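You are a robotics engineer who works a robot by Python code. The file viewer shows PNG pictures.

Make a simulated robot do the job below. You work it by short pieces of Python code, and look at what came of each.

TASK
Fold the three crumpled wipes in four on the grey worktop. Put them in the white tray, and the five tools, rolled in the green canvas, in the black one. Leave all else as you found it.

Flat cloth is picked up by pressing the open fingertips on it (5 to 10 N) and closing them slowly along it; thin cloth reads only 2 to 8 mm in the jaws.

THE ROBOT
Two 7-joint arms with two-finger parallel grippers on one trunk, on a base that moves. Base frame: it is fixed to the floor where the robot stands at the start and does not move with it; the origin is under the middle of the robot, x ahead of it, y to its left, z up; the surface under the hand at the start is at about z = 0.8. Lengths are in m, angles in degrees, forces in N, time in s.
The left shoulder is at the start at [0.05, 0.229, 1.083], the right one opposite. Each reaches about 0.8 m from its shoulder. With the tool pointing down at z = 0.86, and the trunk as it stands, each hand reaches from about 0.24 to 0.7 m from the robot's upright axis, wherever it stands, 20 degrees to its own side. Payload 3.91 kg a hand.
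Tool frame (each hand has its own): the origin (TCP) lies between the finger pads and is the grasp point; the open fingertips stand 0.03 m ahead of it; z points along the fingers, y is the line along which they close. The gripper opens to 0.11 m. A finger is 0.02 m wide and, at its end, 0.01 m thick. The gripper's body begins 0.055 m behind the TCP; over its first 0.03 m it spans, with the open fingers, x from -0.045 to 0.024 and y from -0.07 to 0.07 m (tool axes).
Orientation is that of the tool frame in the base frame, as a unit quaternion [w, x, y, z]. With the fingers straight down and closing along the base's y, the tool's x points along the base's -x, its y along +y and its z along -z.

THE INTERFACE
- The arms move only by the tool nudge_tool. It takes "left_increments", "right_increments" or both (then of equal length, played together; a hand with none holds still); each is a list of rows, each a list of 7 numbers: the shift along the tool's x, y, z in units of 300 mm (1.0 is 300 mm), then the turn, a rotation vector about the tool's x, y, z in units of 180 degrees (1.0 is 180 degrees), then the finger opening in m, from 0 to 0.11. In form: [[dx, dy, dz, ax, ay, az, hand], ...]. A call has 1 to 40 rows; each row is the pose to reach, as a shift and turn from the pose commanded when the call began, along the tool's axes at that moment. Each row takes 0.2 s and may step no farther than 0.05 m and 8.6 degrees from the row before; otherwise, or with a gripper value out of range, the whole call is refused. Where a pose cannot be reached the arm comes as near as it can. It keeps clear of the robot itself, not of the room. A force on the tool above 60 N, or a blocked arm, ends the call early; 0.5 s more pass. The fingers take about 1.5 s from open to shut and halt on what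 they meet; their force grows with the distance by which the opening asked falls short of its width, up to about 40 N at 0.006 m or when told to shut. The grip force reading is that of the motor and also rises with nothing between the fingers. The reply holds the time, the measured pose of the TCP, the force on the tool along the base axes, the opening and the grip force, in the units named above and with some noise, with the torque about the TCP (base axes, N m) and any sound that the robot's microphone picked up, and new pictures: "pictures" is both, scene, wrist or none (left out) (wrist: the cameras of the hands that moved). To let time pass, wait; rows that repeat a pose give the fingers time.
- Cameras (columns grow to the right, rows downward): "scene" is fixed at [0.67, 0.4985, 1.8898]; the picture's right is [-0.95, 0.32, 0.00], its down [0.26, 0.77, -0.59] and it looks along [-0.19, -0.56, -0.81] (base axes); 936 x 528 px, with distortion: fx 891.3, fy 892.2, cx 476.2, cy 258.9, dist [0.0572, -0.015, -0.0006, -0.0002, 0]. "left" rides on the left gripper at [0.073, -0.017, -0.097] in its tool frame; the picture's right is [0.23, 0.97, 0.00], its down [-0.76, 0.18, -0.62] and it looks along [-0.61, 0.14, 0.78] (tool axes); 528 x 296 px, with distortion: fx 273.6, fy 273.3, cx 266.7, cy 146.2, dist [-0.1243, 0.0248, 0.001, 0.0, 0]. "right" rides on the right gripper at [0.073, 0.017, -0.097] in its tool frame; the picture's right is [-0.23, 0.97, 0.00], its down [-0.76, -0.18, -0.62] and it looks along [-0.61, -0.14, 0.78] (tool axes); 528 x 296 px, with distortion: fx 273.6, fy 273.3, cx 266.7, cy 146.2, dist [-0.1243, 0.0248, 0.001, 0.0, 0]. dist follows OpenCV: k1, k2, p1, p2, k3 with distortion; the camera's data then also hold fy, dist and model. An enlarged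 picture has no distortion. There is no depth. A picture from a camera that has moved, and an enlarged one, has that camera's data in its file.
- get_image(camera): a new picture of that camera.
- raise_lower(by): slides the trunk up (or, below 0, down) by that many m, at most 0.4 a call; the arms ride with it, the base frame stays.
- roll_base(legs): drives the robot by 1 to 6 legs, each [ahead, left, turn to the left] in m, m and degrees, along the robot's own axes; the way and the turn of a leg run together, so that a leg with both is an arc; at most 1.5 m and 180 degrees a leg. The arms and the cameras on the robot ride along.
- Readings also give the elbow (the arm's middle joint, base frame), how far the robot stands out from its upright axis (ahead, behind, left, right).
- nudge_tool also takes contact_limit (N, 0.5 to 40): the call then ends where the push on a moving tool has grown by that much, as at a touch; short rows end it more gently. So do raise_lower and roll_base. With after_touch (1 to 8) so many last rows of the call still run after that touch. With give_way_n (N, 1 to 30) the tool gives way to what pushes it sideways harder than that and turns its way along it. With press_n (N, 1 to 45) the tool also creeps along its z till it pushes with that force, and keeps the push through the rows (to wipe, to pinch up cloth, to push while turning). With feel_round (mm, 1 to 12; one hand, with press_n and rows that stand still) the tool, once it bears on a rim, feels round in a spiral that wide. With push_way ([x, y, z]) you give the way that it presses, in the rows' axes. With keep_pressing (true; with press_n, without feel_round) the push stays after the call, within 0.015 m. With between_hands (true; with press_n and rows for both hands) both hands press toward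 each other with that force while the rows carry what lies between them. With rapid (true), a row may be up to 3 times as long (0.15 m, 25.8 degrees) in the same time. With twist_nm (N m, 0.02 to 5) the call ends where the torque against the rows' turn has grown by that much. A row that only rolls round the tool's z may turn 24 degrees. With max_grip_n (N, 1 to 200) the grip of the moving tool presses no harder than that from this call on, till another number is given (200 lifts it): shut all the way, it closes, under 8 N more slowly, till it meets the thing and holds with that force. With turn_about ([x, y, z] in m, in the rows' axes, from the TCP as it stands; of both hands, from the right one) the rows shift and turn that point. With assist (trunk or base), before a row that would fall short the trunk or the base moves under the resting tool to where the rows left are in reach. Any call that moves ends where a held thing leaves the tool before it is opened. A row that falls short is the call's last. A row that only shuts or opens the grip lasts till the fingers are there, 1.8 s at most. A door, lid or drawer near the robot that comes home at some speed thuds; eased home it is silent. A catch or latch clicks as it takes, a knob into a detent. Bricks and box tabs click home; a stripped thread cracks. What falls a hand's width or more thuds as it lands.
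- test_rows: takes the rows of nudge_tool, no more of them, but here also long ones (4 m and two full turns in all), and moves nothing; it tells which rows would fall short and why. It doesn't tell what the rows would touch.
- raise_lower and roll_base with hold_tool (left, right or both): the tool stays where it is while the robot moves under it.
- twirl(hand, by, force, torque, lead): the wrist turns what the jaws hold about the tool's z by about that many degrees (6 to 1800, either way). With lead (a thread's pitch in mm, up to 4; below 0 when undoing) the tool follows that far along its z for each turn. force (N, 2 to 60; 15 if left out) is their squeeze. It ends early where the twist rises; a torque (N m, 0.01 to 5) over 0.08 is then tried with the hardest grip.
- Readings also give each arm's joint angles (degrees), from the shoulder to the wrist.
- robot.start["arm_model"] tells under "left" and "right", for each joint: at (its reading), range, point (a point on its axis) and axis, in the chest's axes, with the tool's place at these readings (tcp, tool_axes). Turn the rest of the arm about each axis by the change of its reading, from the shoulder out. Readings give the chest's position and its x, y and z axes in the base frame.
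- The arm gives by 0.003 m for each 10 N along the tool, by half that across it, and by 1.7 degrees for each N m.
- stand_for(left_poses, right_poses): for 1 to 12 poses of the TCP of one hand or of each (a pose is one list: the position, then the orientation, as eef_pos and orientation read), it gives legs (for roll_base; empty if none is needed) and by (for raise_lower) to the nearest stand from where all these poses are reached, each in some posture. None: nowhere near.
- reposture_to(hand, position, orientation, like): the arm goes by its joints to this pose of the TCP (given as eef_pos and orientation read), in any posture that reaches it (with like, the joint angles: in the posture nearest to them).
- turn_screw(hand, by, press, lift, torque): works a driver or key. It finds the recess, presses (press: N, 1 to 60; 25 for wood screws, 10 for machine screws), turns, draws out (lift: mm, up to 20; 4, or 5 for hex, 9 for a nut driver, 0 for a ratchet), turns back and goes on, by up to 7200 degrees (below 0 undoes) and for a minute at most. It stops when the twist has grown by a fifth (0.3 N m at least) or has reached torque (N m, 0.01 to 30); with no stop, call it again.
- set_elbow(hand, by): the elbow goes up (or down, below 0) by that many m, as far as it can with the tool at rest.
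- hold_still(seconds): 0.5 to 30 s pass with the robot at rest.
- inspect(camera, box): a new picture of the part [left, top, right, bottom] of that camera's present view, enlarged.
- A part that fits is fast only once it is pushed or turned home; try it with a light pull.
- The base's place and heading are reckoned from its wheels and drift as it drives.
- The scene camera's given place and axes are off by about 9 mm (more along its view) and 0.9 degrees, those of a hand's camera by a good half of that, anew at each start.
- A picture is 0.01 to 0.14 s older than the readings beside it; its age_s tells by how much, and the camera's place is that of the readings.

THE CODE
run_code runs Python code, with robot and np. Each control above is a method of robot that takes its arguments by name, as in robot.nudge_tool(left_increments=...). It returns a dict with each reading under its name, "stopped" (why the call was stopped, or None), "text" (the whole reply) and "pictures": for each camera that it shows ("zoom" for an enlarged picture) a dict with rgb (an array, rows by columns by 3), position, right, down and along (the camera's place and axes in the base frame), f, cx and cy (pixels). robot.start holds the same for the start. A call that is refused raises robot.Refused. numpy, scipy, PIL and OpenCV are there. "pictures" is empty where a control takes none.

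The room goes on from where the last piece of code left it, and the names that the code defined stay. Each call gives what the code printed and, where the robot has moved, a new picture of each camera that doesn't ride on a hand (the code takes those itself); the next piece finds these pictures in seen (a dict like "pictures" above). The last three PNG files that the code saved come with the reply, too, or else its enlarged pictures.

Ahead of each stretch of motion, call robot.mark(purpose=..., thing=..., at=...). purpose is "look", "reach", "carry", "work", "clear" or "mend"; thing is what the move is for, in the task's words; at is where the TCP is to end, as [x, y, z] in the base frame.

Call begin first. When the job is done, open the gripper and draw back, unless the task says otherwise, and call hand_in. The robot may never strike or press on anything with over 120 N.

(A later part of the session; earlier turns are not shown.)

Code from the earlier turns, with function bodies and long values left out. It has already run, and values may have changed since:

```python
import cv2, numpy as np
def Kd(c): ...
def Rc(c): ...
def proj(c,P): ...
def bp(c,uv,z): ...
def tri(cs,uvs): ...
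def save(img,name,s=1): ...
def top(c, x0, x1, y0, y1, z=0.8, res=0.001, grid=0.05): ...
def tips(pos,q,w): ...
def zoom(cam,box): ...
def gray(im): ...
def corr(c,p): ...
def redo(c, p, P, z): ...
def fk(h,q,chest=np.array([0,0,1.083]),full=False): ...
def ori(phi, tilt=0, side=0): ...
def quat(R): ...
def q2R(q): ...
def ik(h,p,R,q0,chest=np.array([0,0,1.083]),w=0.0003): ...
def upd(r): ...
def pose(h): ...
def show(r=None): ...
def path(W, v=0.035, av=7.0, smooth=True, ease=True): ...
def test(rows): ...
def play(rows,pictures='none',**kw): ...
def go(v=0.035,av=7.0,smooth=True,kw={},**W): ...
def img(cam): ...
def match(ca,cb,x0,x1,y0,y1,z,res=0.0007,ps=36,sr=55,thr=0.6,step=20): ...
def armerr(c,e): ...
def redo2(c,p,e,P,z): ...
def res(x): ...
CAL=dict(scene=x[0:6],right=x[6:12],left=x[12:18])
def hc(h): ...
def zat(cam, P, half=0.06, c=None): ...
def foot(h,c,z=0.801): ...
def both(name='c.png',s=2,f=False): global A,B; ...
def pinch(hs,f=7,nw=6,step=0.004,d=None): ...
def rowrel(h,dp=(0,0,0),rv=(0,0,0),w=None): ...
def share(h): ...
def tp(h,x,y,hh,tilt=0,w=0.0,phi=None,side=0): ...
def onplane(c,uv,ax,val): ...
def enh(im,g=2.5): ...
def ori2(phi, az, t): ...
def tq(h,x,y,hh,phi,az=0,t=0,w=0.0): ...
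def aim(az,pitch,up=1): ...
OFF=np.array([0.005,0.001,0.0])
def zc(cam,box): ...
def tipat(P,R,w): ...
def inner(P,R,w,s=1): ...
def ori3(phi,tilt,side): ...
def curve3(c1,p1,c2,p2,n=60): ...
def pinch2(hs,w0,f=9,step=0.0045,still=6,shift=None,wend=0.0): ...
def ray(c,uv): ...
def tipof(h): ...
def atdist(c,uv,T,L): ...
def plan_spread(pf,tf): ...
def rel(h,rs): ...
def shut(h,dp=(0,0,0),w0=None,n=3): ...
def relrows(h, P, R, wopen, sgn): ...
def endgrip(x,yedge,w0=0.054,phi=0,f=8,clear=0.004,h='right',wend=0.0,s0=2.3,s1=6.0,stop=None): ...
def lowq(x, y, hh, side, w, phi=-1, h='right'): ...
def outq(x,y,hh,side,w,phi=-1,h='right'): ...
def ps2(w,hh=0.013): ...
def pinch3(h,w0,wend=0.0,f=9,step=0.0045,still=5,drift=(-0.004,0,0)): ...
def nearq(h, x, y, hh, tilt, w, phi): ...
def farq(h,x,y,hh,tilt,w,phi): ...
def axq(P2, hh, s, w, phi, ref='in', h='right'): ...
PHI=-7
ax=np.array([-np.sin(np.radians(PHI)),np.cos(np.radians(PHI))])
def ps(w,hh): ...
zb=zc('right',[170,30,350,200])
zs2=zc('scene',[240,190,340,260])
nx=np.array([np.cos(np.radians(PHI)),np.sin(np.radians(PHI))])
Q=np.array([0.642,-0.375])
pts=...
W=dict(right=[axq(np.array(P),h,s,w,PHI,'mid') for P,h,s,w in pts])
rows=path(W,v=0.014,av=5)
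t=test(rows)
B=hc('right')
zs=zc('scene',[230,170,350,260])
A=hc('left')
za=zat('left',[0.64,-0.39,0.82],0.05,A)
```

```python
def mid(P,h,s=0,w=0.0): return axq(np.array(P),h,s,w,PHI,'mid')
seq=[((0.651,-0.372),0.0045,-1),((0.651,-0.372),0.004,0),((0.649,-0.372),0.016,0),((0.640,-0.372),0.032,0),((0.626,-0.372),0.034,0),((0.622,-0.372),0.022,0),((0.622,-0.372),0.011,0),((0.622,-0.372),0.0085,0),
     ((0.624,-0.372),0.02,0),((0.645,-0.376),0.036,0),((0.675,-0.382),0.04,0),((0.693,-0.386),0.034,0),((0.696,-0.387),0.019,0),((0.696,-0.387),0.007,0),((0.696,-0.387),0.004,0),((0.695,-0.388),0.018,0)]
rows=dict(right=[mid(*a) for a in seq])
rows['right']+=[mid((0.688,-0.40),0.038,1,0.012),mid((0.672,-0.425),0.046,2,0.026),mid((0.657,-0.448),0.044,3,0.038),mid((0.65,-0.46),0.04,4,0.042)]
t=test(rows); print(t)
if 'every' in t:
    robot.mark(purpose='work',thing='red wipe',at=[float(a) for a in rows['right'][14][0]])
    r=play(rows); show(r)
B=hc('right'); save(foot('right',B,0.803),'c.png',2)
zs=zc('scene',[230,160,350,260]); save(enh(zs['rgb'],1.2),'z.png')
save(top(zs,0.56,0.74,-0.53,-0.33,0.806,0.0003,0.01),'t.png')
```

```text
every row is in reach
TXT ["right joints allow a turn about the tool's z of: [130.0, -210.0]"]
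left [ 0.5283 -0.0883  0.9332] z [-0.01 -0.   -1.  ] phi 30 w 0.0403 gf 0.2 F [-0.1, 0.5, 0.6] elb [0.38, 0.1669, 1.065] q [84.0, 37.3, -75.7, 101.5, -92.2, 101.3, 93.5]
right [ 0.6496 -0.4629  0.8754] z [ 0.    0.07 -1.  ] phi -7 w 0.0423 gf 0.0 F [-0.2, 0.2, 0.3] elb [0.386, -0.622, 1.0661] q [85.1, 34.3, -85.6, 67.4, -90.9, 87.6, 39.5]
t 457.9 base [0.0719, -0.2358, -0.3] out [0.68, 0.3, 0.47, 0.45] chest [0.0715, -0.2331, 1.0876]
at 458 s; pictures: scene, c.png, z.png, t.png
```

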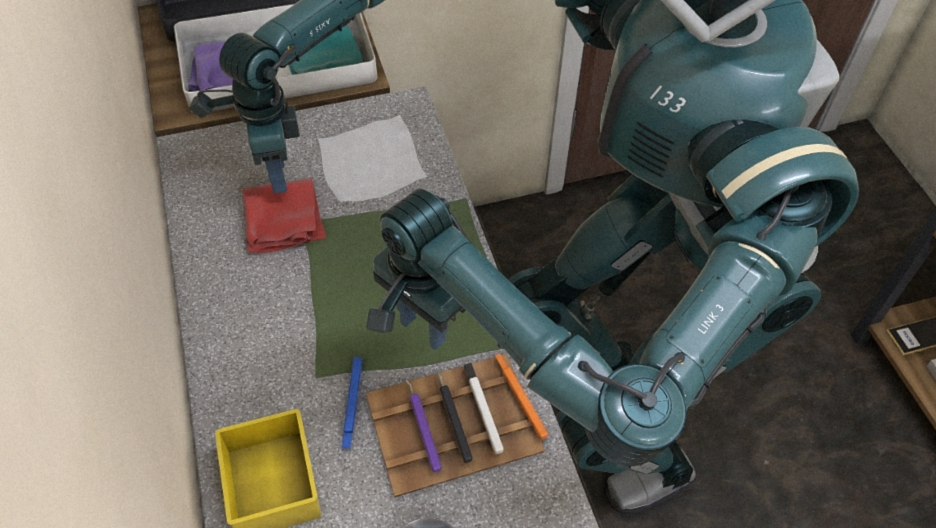

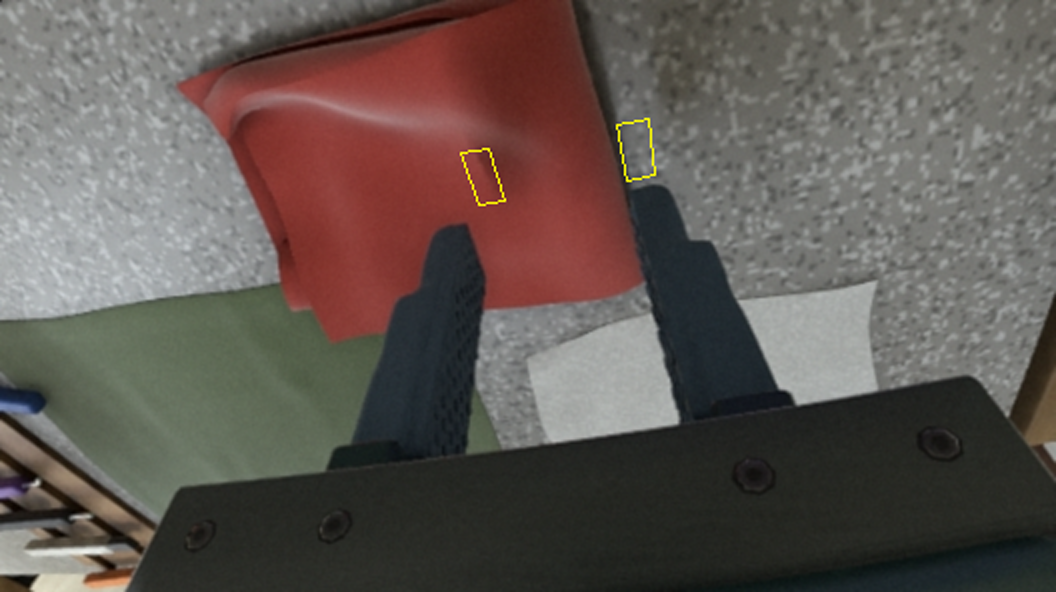

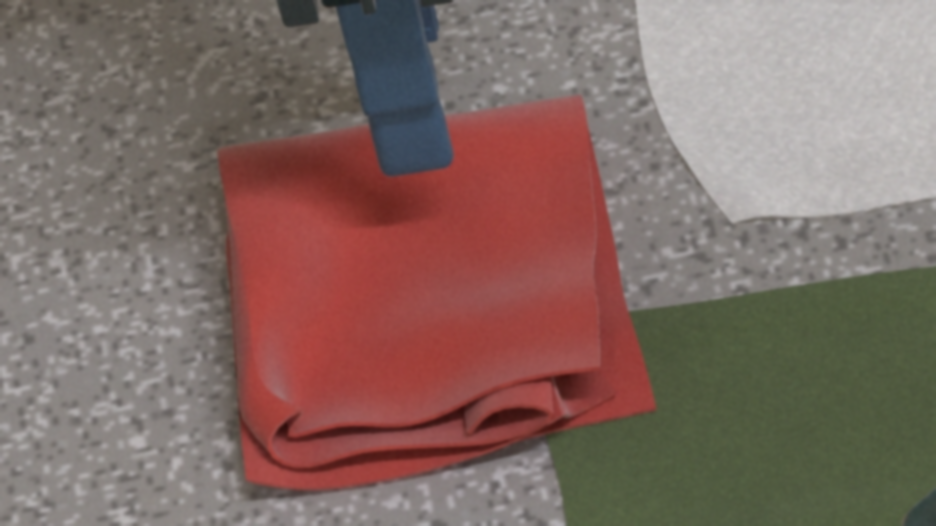

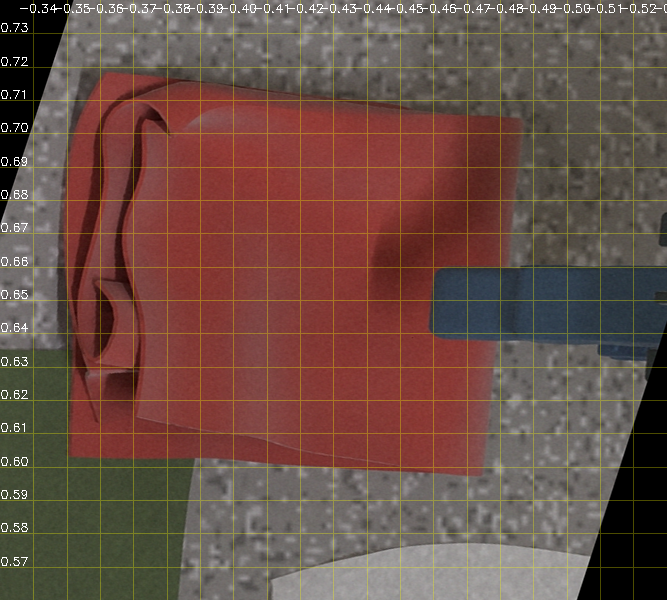

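```python
cr=bp(B,[(575/2,3/2),(612/2,140/2),(641/2,283/2)],0.808); print(cr)
C0=cr[1,:2]; C0=C0+nx*((np.array([0.653,-0.48])-C0)@nx); print(C0)
Pin=C0+0.037*ax
def ps2(w,hh=0.014): return axq(Pin,hh,np.interp(w,[0,0.02,0.042],[9,7.5,6]),w,PHI)
rows=dict(right=[ps2(0.042,0.034),ps2(0.042,0.022),ps2(0.042,0.016)])
robot.mark(purpose='reach',thing='red wipe',at=[float(a) for a in ps2(0.01)[0]])
r=play(rows)
rows=dict(right=[ps2(0.042)]*5+[ps2(w) for w in (0.037,0.032,0.027,0.022,0.017,0.012)])
last=ps2(0.007); rows['right']+=[(last[0],last[1],0.0)]*2
r=play(rows,press_n=6); show(r)
B=hc('right'); save(B['rgb'],'c.png',2)
zs=zc('scene',[210,150,370,270]); save(zs['rgb'],'z.png'); print(tipof('right'))
zt=zc('scene',[170,0,400,140]); save(top(zt,0.40,0.80,-0.90,-0.62,0.812,0.0005,0.02),'t.png')
```

```text
[[ 0.6969 -0.4814  0.808 ]
 [ 0.6548 -0.4801  0.808 ]
 [ 0.5966 -0.4756  0.808 ]]
[ 0.653  -0.4799]
TXT ["right joints allow a turn about the tool's z of: [130.0, -210.0]"]
left [ 0.5279 -0.0885  0.9336] z [-0.01 -0.   -1.  ] phi 30 w 0.0403 gf 0.1 F [0.0, 0.5, 0.6] elb [0.38, 0.1669, 1.065] q [84.0, 37.3, -75.7, 101.5, -92.2, 101.3, 93.5]
right [ 0.6566 -0.4496  0.8389] z [ 0.02  0.15 -0.99] phi -7 w 0.0038 gf 36.5 F [-0.3, -1.0, 6.2] elb [0.3861, -0.617, 1.045] q [80.5, 33.2, -84.5, 64.9, -90.4, 81.4, 37.4]
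t 461.8 base [0.0719, -0.2358, -0.3] out [0.68, 0.3, 0.47, 0.44] chest [0.0706, -0.2331, 1.0876]
[ 0.6572 -0.445   0.8093]
at 462 s; pictures: scene, c.png, z.png, t.png
```

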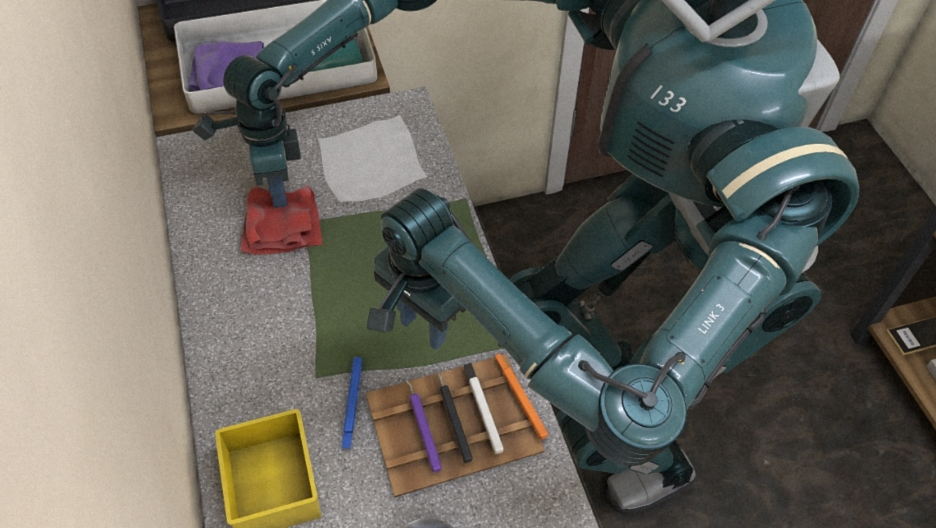

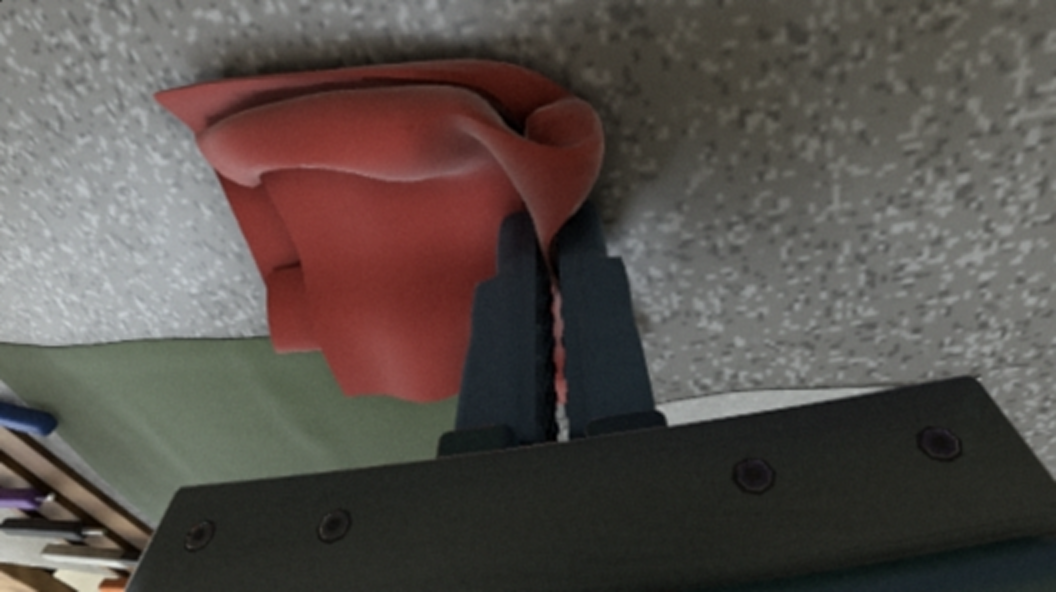

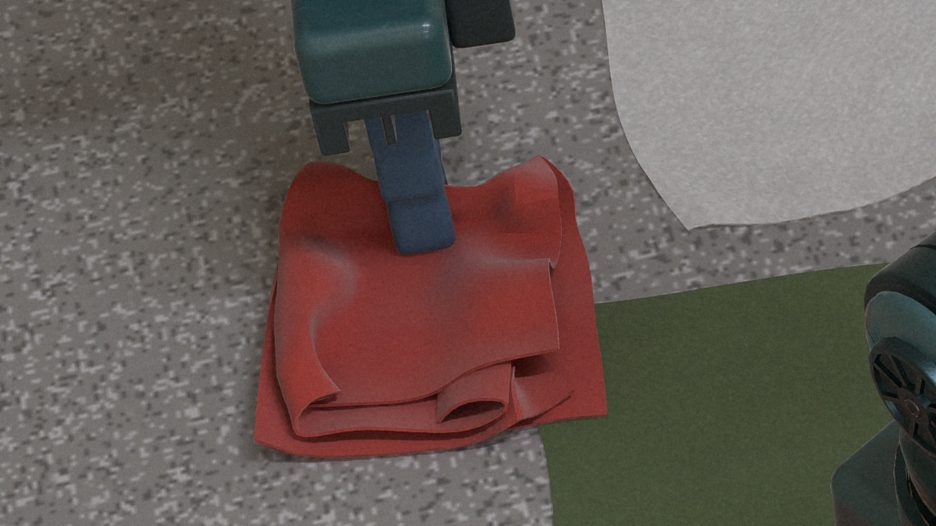

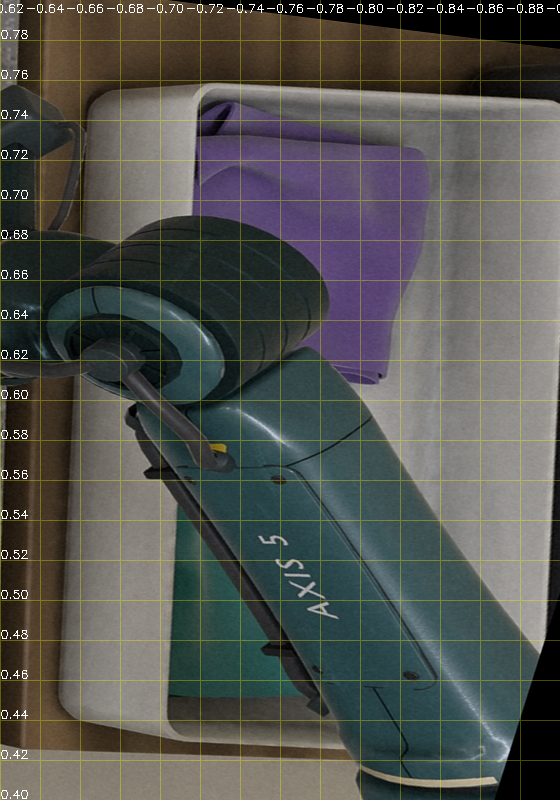

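```python
pts=[(0.655,-0.475,0.032,15,-7),(0.648,-0.53,0.082,22,-7),(0.615,-0.595,0.118,24,-6),(0.55,-0.652,0.122,26,-6),(0.524,-0.703,0.105,28,-5.5),(0.52,-0.75,0.082,27,-5.5),(0.518,-0.783,0.052,18,-5.5),(0.517,-0.795,0.026,9,-5.5)]
W=dict(right=[tp('right',x,y,h,phi=f,side=s) for x,y,h,s,f in pts])
rows=path(W,v=0.027,av=6); t=test(rows); print(t,len(rows['right']))
if 'every' in t:
    robot.mark(purpose='carry',thing='red wipe',at=[float(a) for a in W['right'][-1][0]])
    r=play(rows); show(r)
B=hc('right'); save(B['rgb'],'c.png',2)
zs=zc('scene',[170,0,400,140]); save(zs['rgb'],'z.png')
```

```text
every row is in reach 20
TXT ["right joints allow a turn about the tool's z of: [170.0, -160.0]"]
left [ 0.5282 -0.0884  0.9333] z [-0.01 -0.   -1.  ] phi 30 w 0.0403 gf 0.1 F [-0.2, 0.4, 0.7] elb [0.38, 0.1669, 1.065] q [84.0, 37.3, -75.7, 101.5, -92.2, 101.3, 93.5]
right [ 0.5169 -0.7997  0.8601] z [-0.    0.16 -0.99] phi -5 w 0.0035 gf 35.5 F [-0.2, 0.7, 1.0] elb [0.2259, -0.7529, 1.062] q [74.2, 72.8, -75.4, 62.8, -85.1, 89.1, -5.5]
t 466.3 base [0.0719, -0.2358, -0.3] out [0.55, 0.3, 0.47, 0.64] chest [0.071, -0.2331, 1.0875]
at 466 s; pictures: scene, c.png, z.png
```

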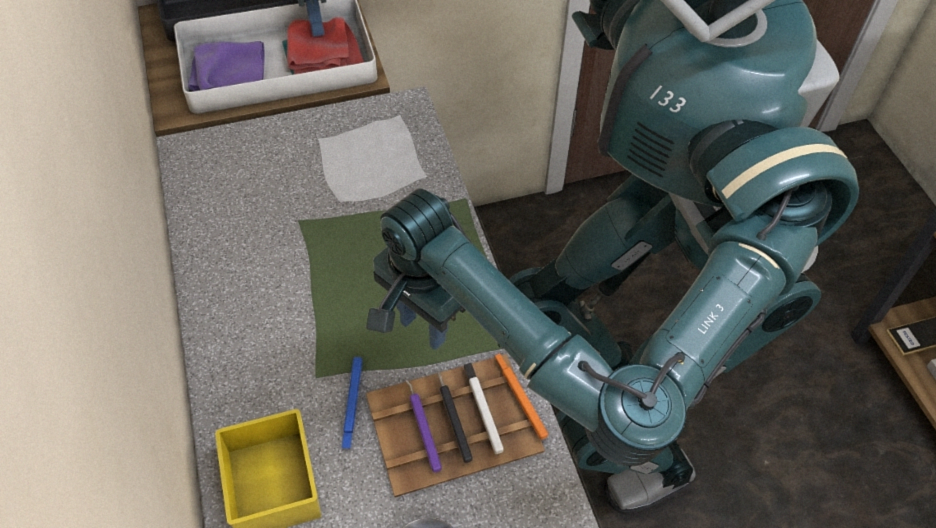

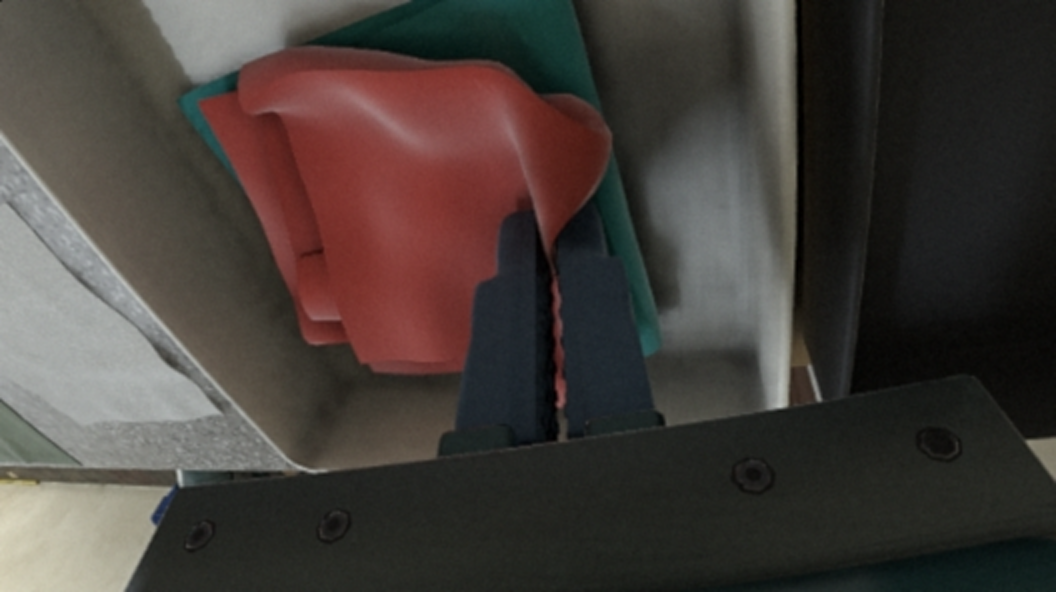

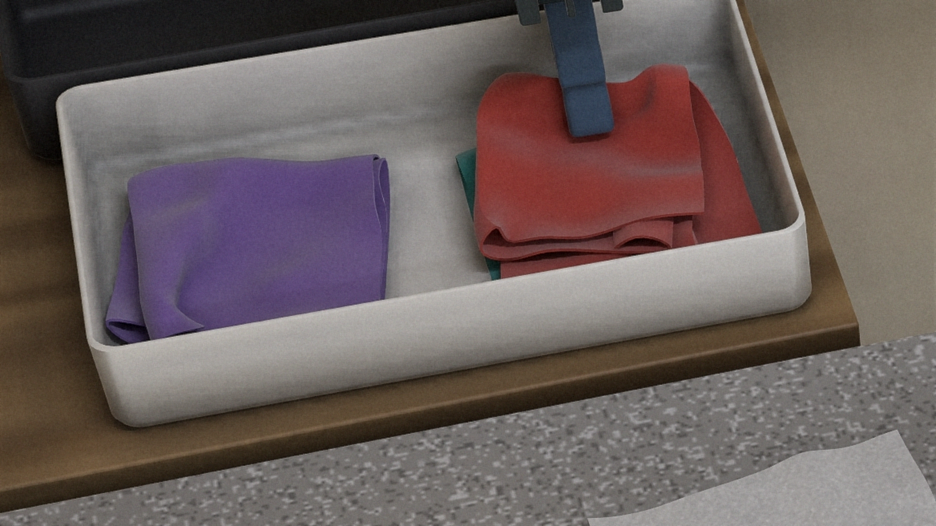

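```python
rows=dict(right=[tp('right',x,y,h,phi=f,side=s) for x,y,h,s,f in [(0.514,-0.793,0.026,8,-6),(0.508,-0.789,0.024,7,-8),(0.505,-0.787,0.02,6,-9)]])
rows['right']+=[lowq(0.505,*a,phi=-9) for a in [(-0.785,0.018,6,0.014),(-0.785,0.018,5,0.024),(-0.785,0.021,3,0.028),(-0.785,0.034,2,0.028),(-0.784,0.058,1,0.028),(-0.78,0.088,0,0.03),(-0.77,0.112,0,0.032),(-0.758,0.125,0,0.034),(-0.752,0.128,0,0.034)]]
robot.mark(purpose='clear',thing='red wipe',at=[float(a) for a in rows['right'][-1][0]])
r=play(rows); show(r)
B=hc('right'); save(B['rgb'],'c.png',2)
zs=zc('scene',[260,5,390,90]); save(zs['rgb'],'z.png')
zr=zc('scene',[290,190,560,500]); save(top(zr,0.35,0.72,-0.42,0.10,0.803,0.0005,0.02),'t.png')
```

```text
TXT ["right joints allow a turn about the tool's z of: [160.0, -180.0]"]
left [ 0.5282 -0.0885  0.9332] z [-0.01 -0.   -1.  ] phi 30 w 0.0403 gf 0.1 F [-0.2, 0.5, 0.4] elb [0.3799, 0.1669, 1.0671] q [83.7, 37.3, -75.9, 101.5, -92.5, 101.1, 93.5]
right [ 0.5019 -0.7676  0.9627] z [ 0.   -0.01 -1.  ] phi -9 w 0.0339 gf 0.0 F [0.1, 0.4, 0.4] elb [0.208, -0.76, 1.0879] q [84.7, 76.9, -71.8, 80.4, -93.7, 102.6, 11.7]
t 469.1 base [0.0719, -0.2358, -0.3] out [0.54, 0.3, 0.47, 0.59] chest [0.0712, -0.2331, 1.0901]
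at 469 s; pictures: scene, c.png, z.png, t.png
```

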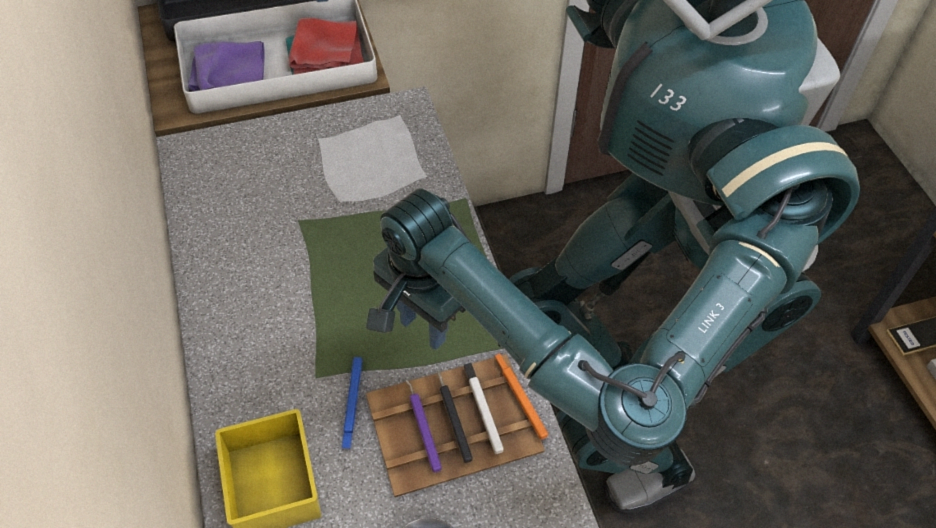

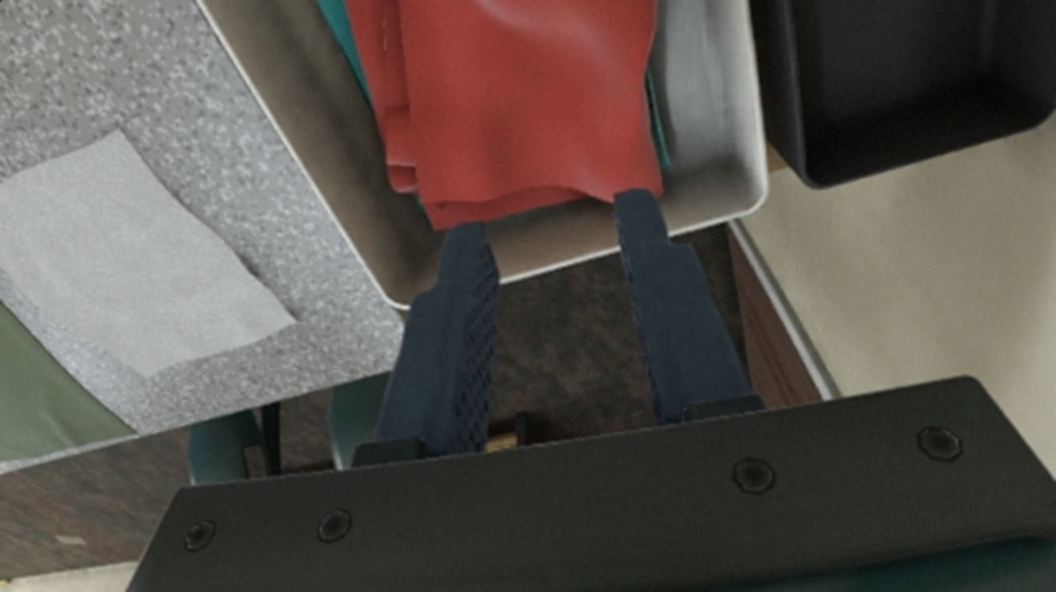

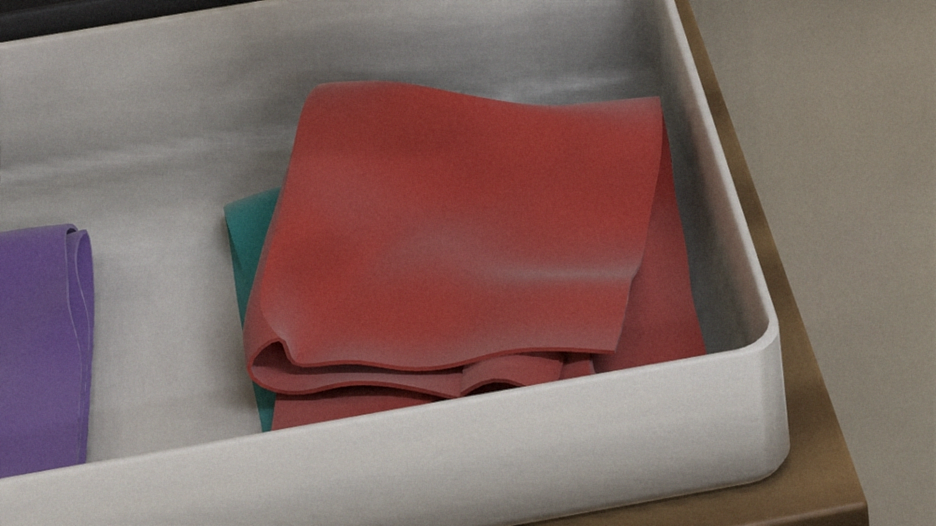

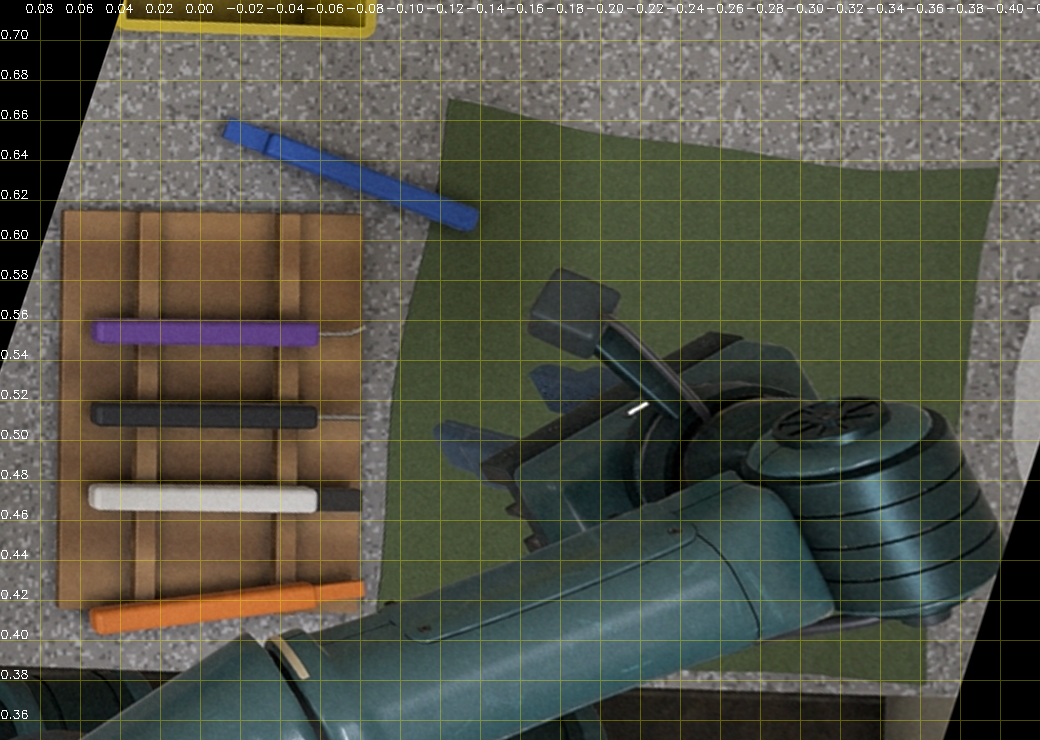

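```python
r=robot.get_image(camera='scene')
c=r['pictures']['scene']
from PIL import Image
Image.fromarray(c['rgb']).save('s0.png')
z=robot.inspect(camera='scene',box=[290,190,560,500])['pictures']['zoom']
Image.fromarray(z['rgb']).save('s1.png')
z2=robot.inspect(camera='scene',box=[170,0,400,140])['pictures']['zoom']
Image.fromarray(z2['rgb']).save('s2.png')
```

```text
at 469 s; pictures: s0.png, s1.png, s2.png
```

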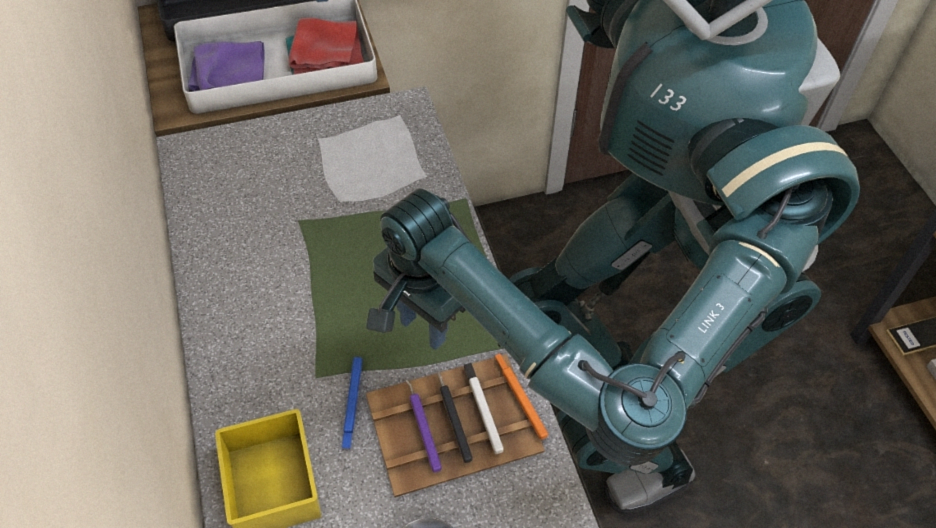

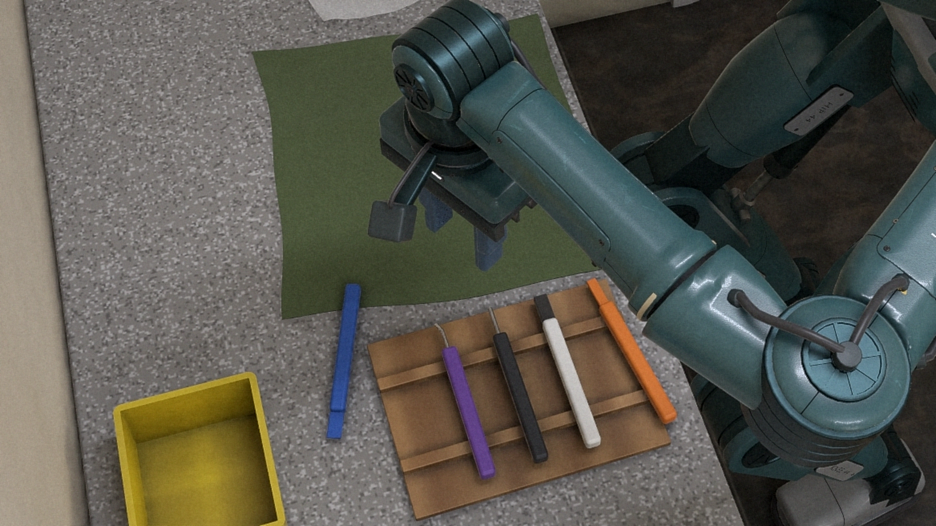

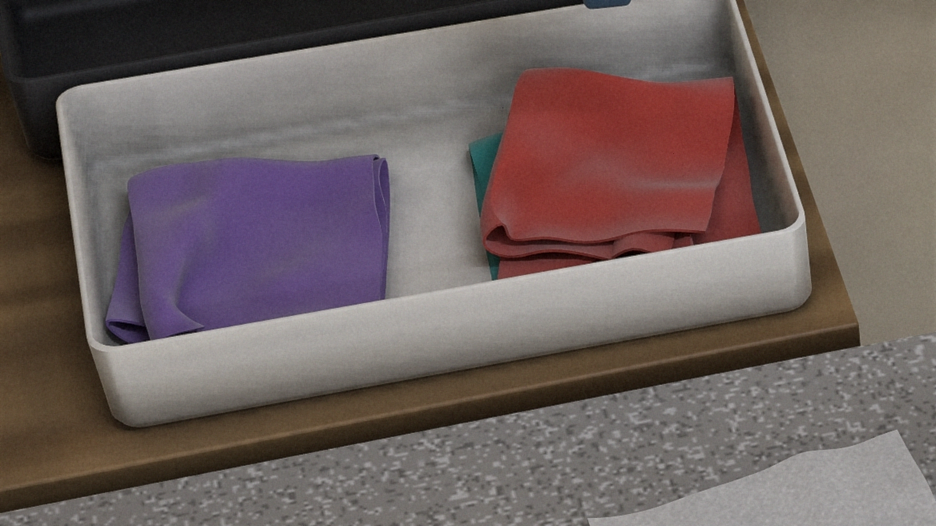

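```python
show()
A=hc('left'); B=hc('right'); S=zc('scene',[330,330,570,510])
save(np.vstack([A['rgb'],B['rgb']]),'c.png',2)
save(S['rgb'],'s.png',1.5)
print(CAL, OFF)
```

```text
left [ 0.5282 -0.0885  0.9332] z [-0.01 -0.   -1.  ] phi 30 w 0.0403 gf 0.1 F [-0.2, 0.5, 0.4] elb [0.3799, 0.1669, 1.0671] q [83.7, 37.3, -75.9, 101.5, -92.5, 101.1, 93.5]
right [ 0.5019 -0.7676  0.9627] z [ 0.   -0.01 -1.  ] phi -9 w 0.0339 gf 0.0 F [0.1, 0.4, 0.4] elb [0.208, -0.76, 1.0879] q [84.7, 76.9, -71.8, 80.4, -93.7, 102.6, 11.7]
t 469.1 base [0.0719, -0.2358, -0.3] out [0.54, 0.3, 0.47, 0.59] chest [0.0712, -0.2331, 1.0901]
{'scene': array([-0.0041, -0.0179,  0.0054,  0.0002,  0.0066,  0.0189]), 'right': array([-0.0066,  0.0049,  0.0044, -0.0049, -0.0049, -0.0008]), 'left': array([ 0.0043,  0.0079, -0.0038, -0.0008, -0.0014, -0.001 ])} [0.005 0.001 0.   ]
at 469 s; pictures: c.png, s.png
```

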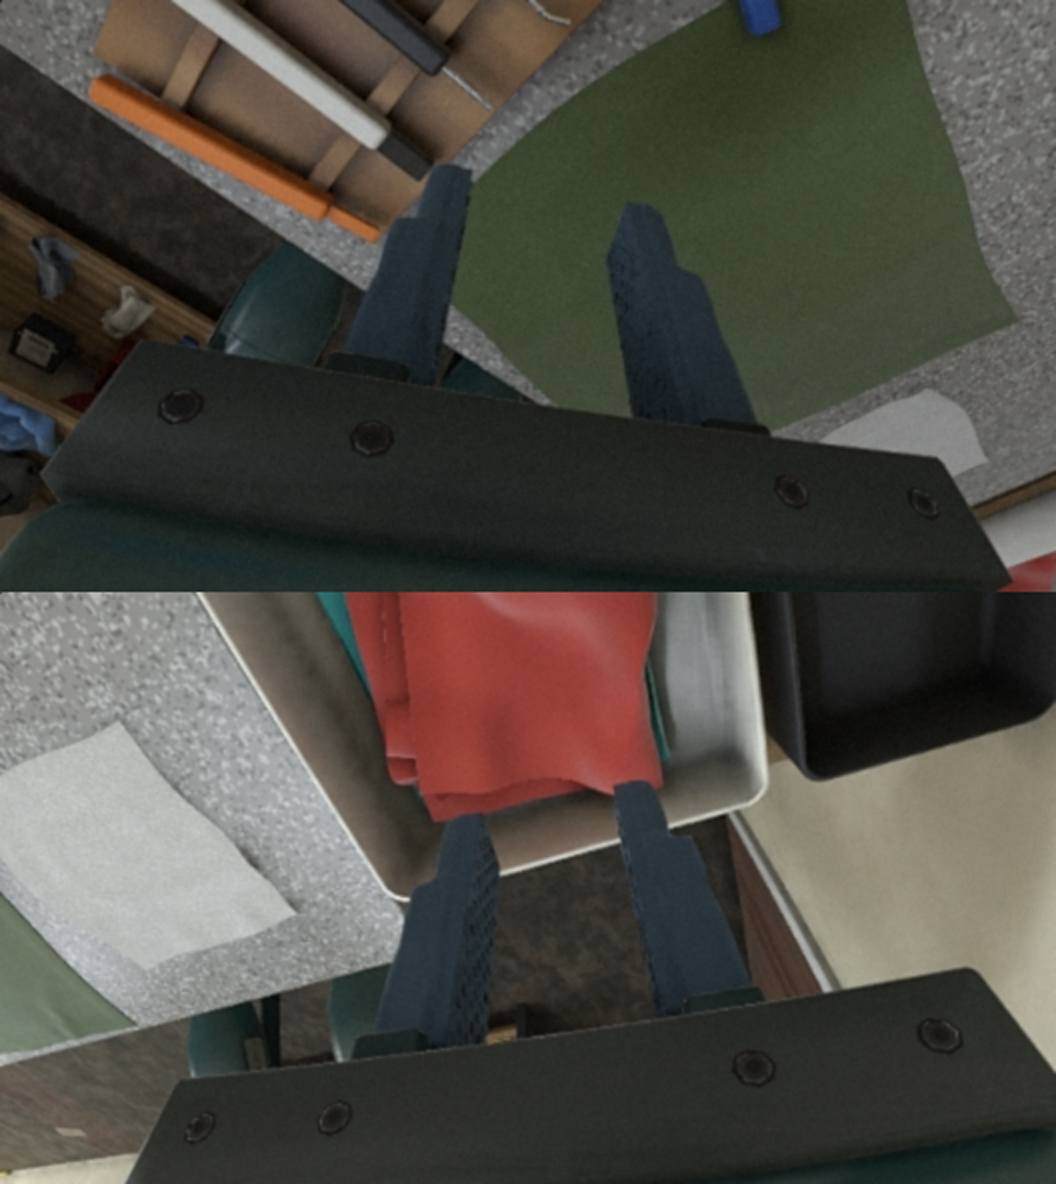

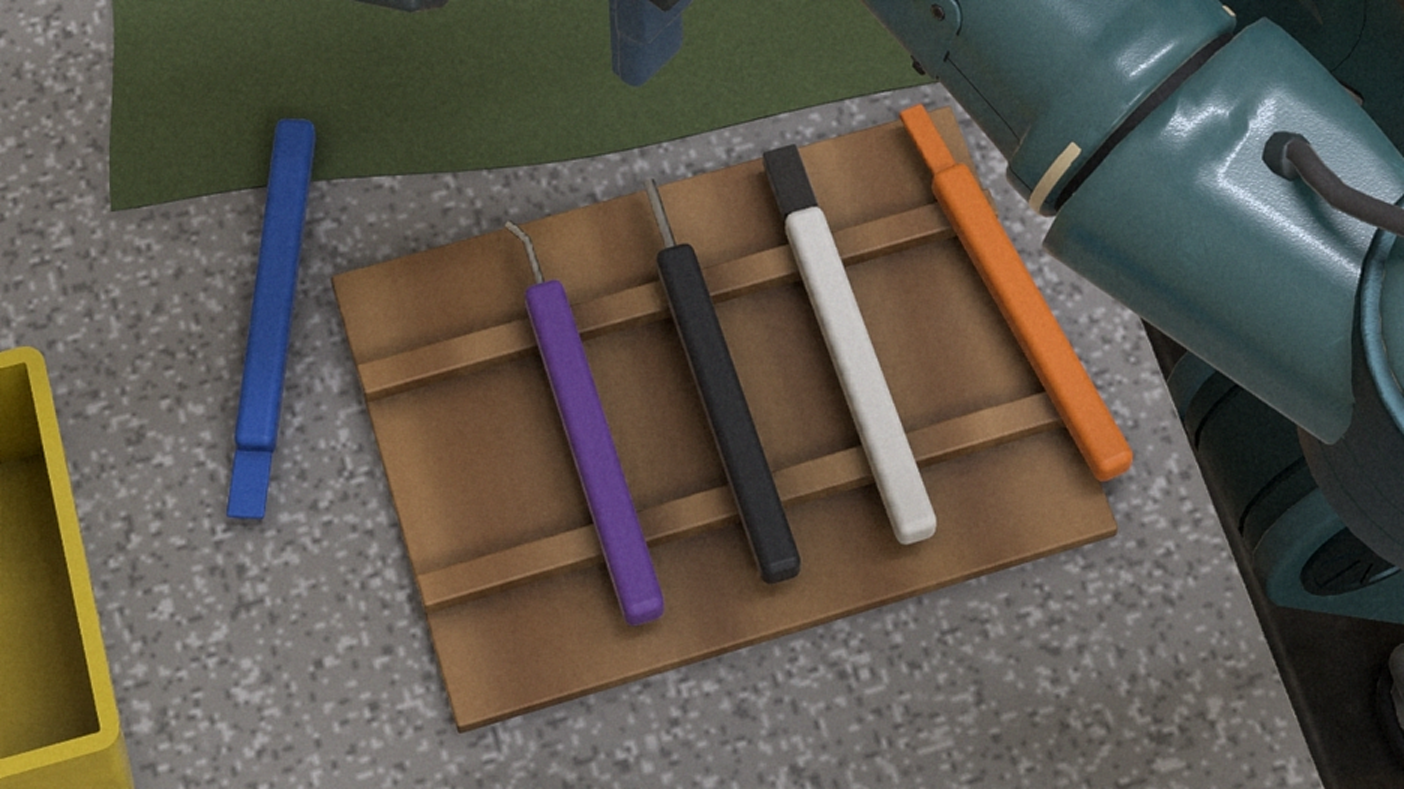

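```python
Z=zc('left',[20,0,320,168]); save(Z['rgb'],'z.png',1.5); print(Z['rgb'].shape,S['rgb'].shape)
sp={'or_butt':(1112,462),'or_neck':(953,170),'or_tip':(912,109),'wh_butt':(915,526),'wh_neck':(804,213),'wh_tip':(780,149),'bk_butt':(780,566),'bk_neck':(676,249),'bk_tip':(651,180),'pu_butt':(644,607),'pu_neck':(544,286),'bl_butt':(296,124),'bl_neck':(257,440),'bl_tip':(245,516)}
for k,u in sp.items():
    print(k,[bp(S,np.array([u])/1.5,z)[0].round(4).tolist() for z in (0.81,0.825)])
lp={'or_butt':(98,86),'or_neck':(327,205),'or_tip':(379,235),'wh_neck':(380,135),'wh_tip':(426,170),'bk_neck':(440,62),'bk_tip':(492,107),'bl_butt':(764,28)}
for k,u in lp.items():
    print(k,tri([S,A],[np.array(sp[k])/1.5,np.array(u)/2]))
```

```text
(296, 528, 3) (526, 936, 3)
or_butt [[0.4114, 0.0537, 0.81], [0.4151, 0.0599, 0.825]]
or_neck [[0.4223, -0.0527, 0.81], [0.4258, -0.045, 0.825]]
or_tip [[0.427, -0.077, 0.81], [0.4305, -0.069, 0.825]]
wh_butt [[0.4731, 0.0544, 0.81], [0.4759, 0.0607, 0.825]]
wh_neck [[0.4707, -0.0529, 0.81], [0.4735, -0.0452, 0.825]]
wh_tip [[0.4705, -0.0764, 0.81], [0.4734, -0.0684, 0.825]]
bk_butt [[0.5142, 0.0538, 0.81], [0.5164, 0.06, 0.825]]
bk_neck [[0.5115, -0.0534, 0.81], [0.5138, -0.0457, 0.825]]
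bk_tip [[0.5116, -0.0785, 0.81], [0.5139, -0.0704, 0.825]]
pu_butt [[0.5551, 0.0534, 0.81], [0.5567, 0.0596, 0.825]]
pu_neck [[0.5531, -0.054, 0.81], [0.5548, -0.0462, 0.825]]
bl_butt [[0.6099, -0.1318, 0.81], [0.6108, -0.1229, 0.825]]
bl_neck [[0.6472, -0.032, 0.81], [0.6476, -0.0246, 0.825]]
bl_tip [[0.6563, -0.0098, 0.81], [0.6566, -0.0026, 0.825]]
or_butt (array([0.4127, 0.0561, 0.8165]), [array([ 0.5, -0.7]), array([-0. , -0.4])])
or_neck (array([ 0.4237, -0.0503,  0.8124]), [array([-1. ,  2.5]), array([0.2, 1.3])])
or_tip (array([ 0.427 , -0.0768,  0.8114]), [array([ 0.3, -1. ]), array([-0.1, -0.5])])
wh_neck (array([ 0.4723, -0.0493,  0.8163]), [array([-0.6,  1. ]), array([-0. ,  0.6])])
wh_tip (array([ 0.4717, -0.0734,  0.8152]), [array([-0.3,  0.6]), array([0. , 0.4])])
bk_neck (array([ 0.5131, -0.0498,  0.8165]), [array([-1. ,  0.9]), array([-0.2,  0.8])])
bk_tip (array([ 0.5122, -0.0766,  0.8135]), [array([-0.2,  0.2]), array([-0. ,  0.1])])
bl_butt (array([ 0.6091, -0.1366,  0.801 ]), [array([0.9, 0.6]), array([0.6, 0.1])])
at 469 s; pictures: z.png
```

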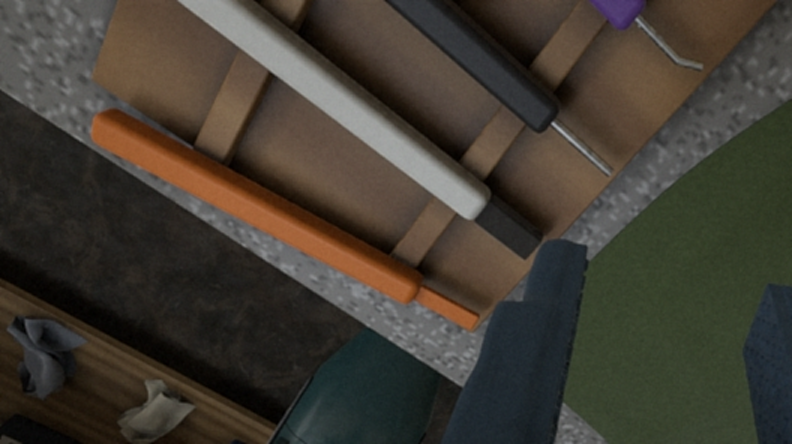

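```python
robot.mark(purpose='reach',thing='white, black and purple tools',at=[0.5143,0.003,0.836])
R=ori(88.8)
W={'left':[tipat([0.518,-0.015,0.872],ori(78),0.100),tipat([0.5143,0.002,0.832],R,0.108)]}
rows=path(W,0.03,7.0); print(test(rows))
r=play(rows); show(r)
A=hc('left'); save(foot('left',A,0.812),'c.png',2.5)
S=zc('scene',[280,170,600,350]); save(top(S,0.35,0.70,-0.43,-0.05,0.80,0.0005),'t.png')
```

```text
every row is in reach
TXT ["left joints allow a turn about the tool's z of: [310.0, -30.0]"]
left [0.5137 0.0026 0.8621] z [ 0. -0. -1.] phi 89 w 0.1085 gf 0.1 F [-0.2, 0.3, 0.2] elb [0.318, 0.231, 1.0381] q [73.6, 53.1, -76.3, 107.6, -99.3, 93.1, 142.2]
right [ 0.5022 -0.768   0.9624] z [ 0. -0. -1.] phi -9 w 0.0339 gf 0.0 F [0.0, 0.3, 0.4] elb [0.208, -0.76, 1.0879] q [84.7, 76.8, -71.8, 80.2, -93.7, 102.5, 11.5]
t 471.5 base [0.0719, -0.2358, -0.3] out [0.53, 0.3, 0.53, 0.59] chest [0.0712, -0.2329, 1.0901]
at 471 s; pictures: scene, c.png, t.png
```

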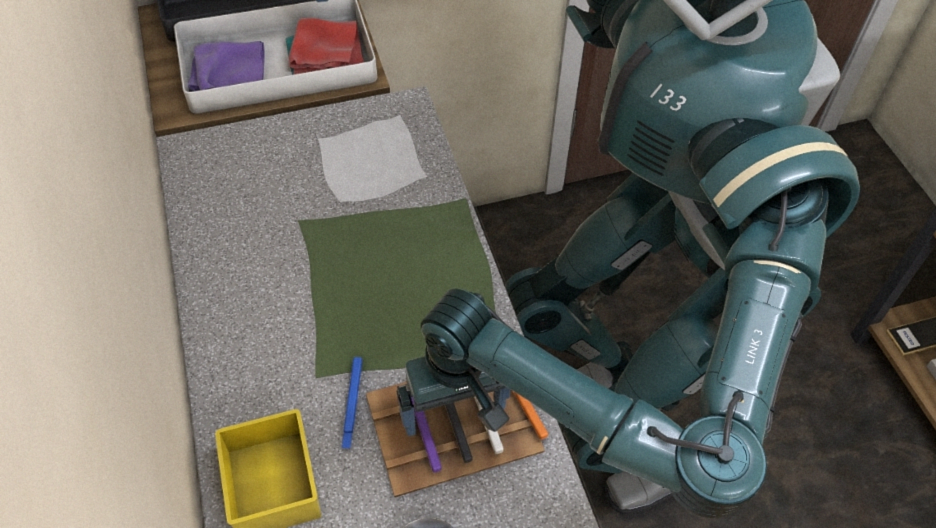

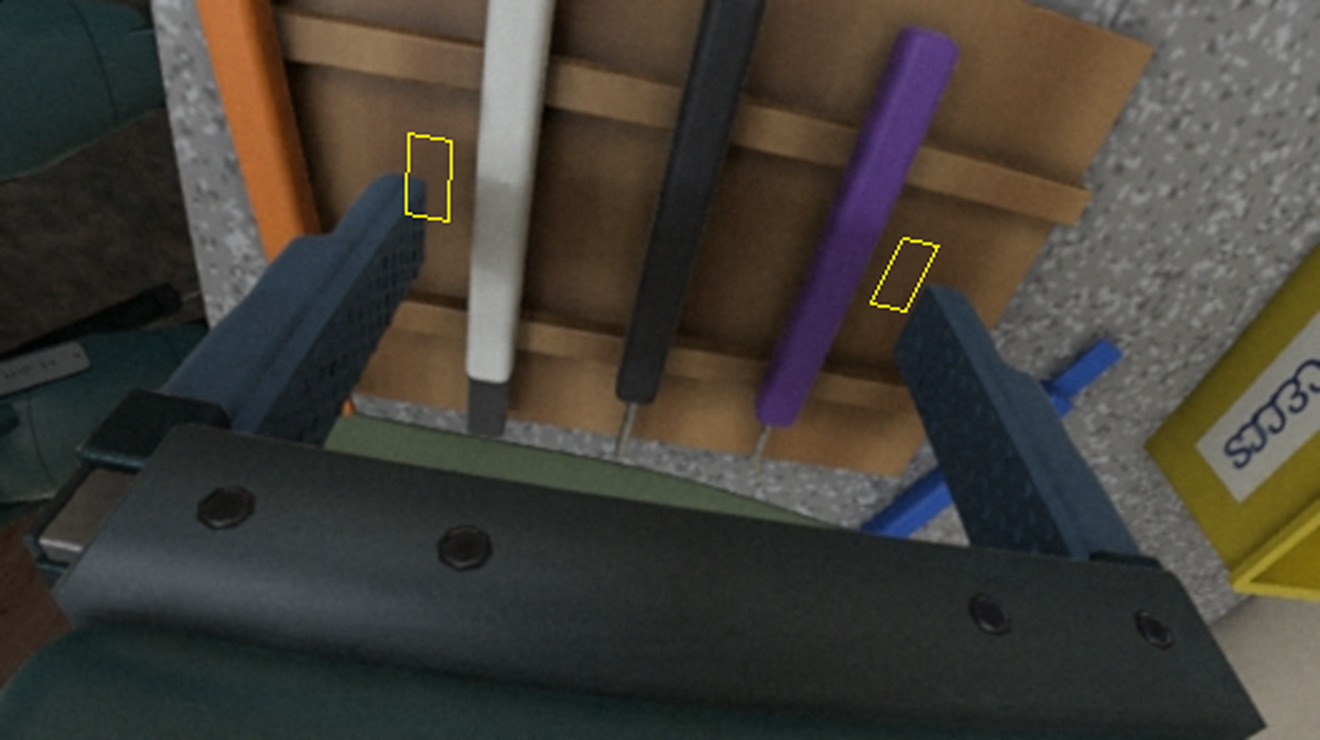

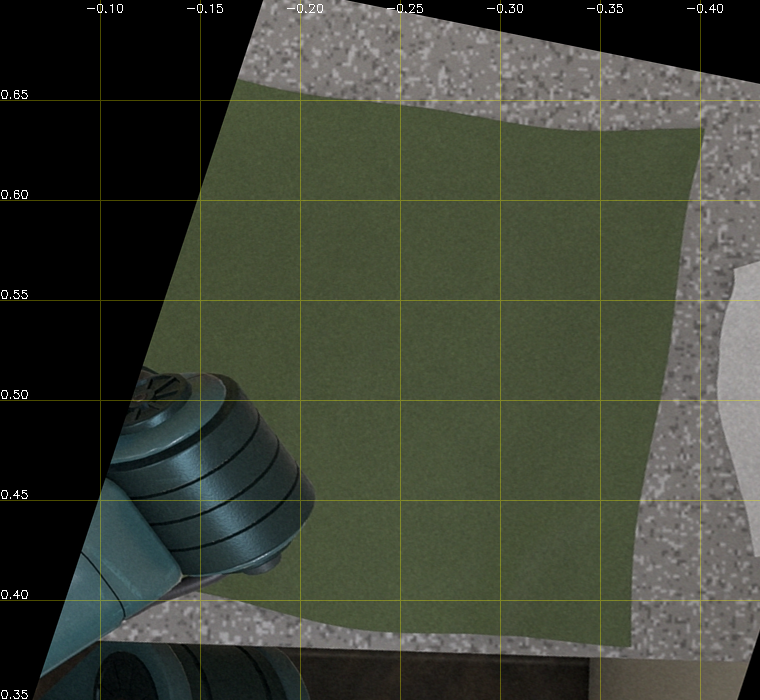

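```python
robot.mark(purpose='reach',thing='white, black and purple tools',at=[0.5143,0.002,0.836])
rows=[rowrel('left',dp=(0.0005,0,-d),w=0.108) for d in (0.005,0.010,0.015,0.020,0.024,0.027)]
r=upd(robot.nudge_tool(left_increments=rows,contact_limit=3,pictures='none')); show(r)
print(tipof('left'))
A=hc('left'); save(foot('left',A,0.803),'c.png',2.5)
```

```text
TXT ["left joints allow a turn about the tool's z of: [310.0, -30.0]"]
left [0.5145 0.0023 0.835 ] z [ 0. -0. -1.] phi 89 w 0.1085 gf 0.0 F [0.2, 0.1, 0.4] elb [0.3169, 0.2299, 1.0272] q [70.8, 52.7, -77.6, 106.5, -101.9, 90.1, 141.5]
right [ 0.5023 -0.7681  0.9623] z [ 0. -0. -1.] phi -9 w 0.0339 gf 0.1 F [0.1, 0.3, 0.5] elb [0.208, -0.76, 1.0879] q [84.7, 76.8, -71.8, 80.2, -93.7, 102.5, 11.5]
t 473.2 base [0.0719, -0.2358, -0.3] out [0.53, 0.3, 0.53, 0.59] chest [0.0712, -0.233, 1.0901]
[0.5146 0.0023 0.805 ]
at 473 s; pictures: scene, c.png
```

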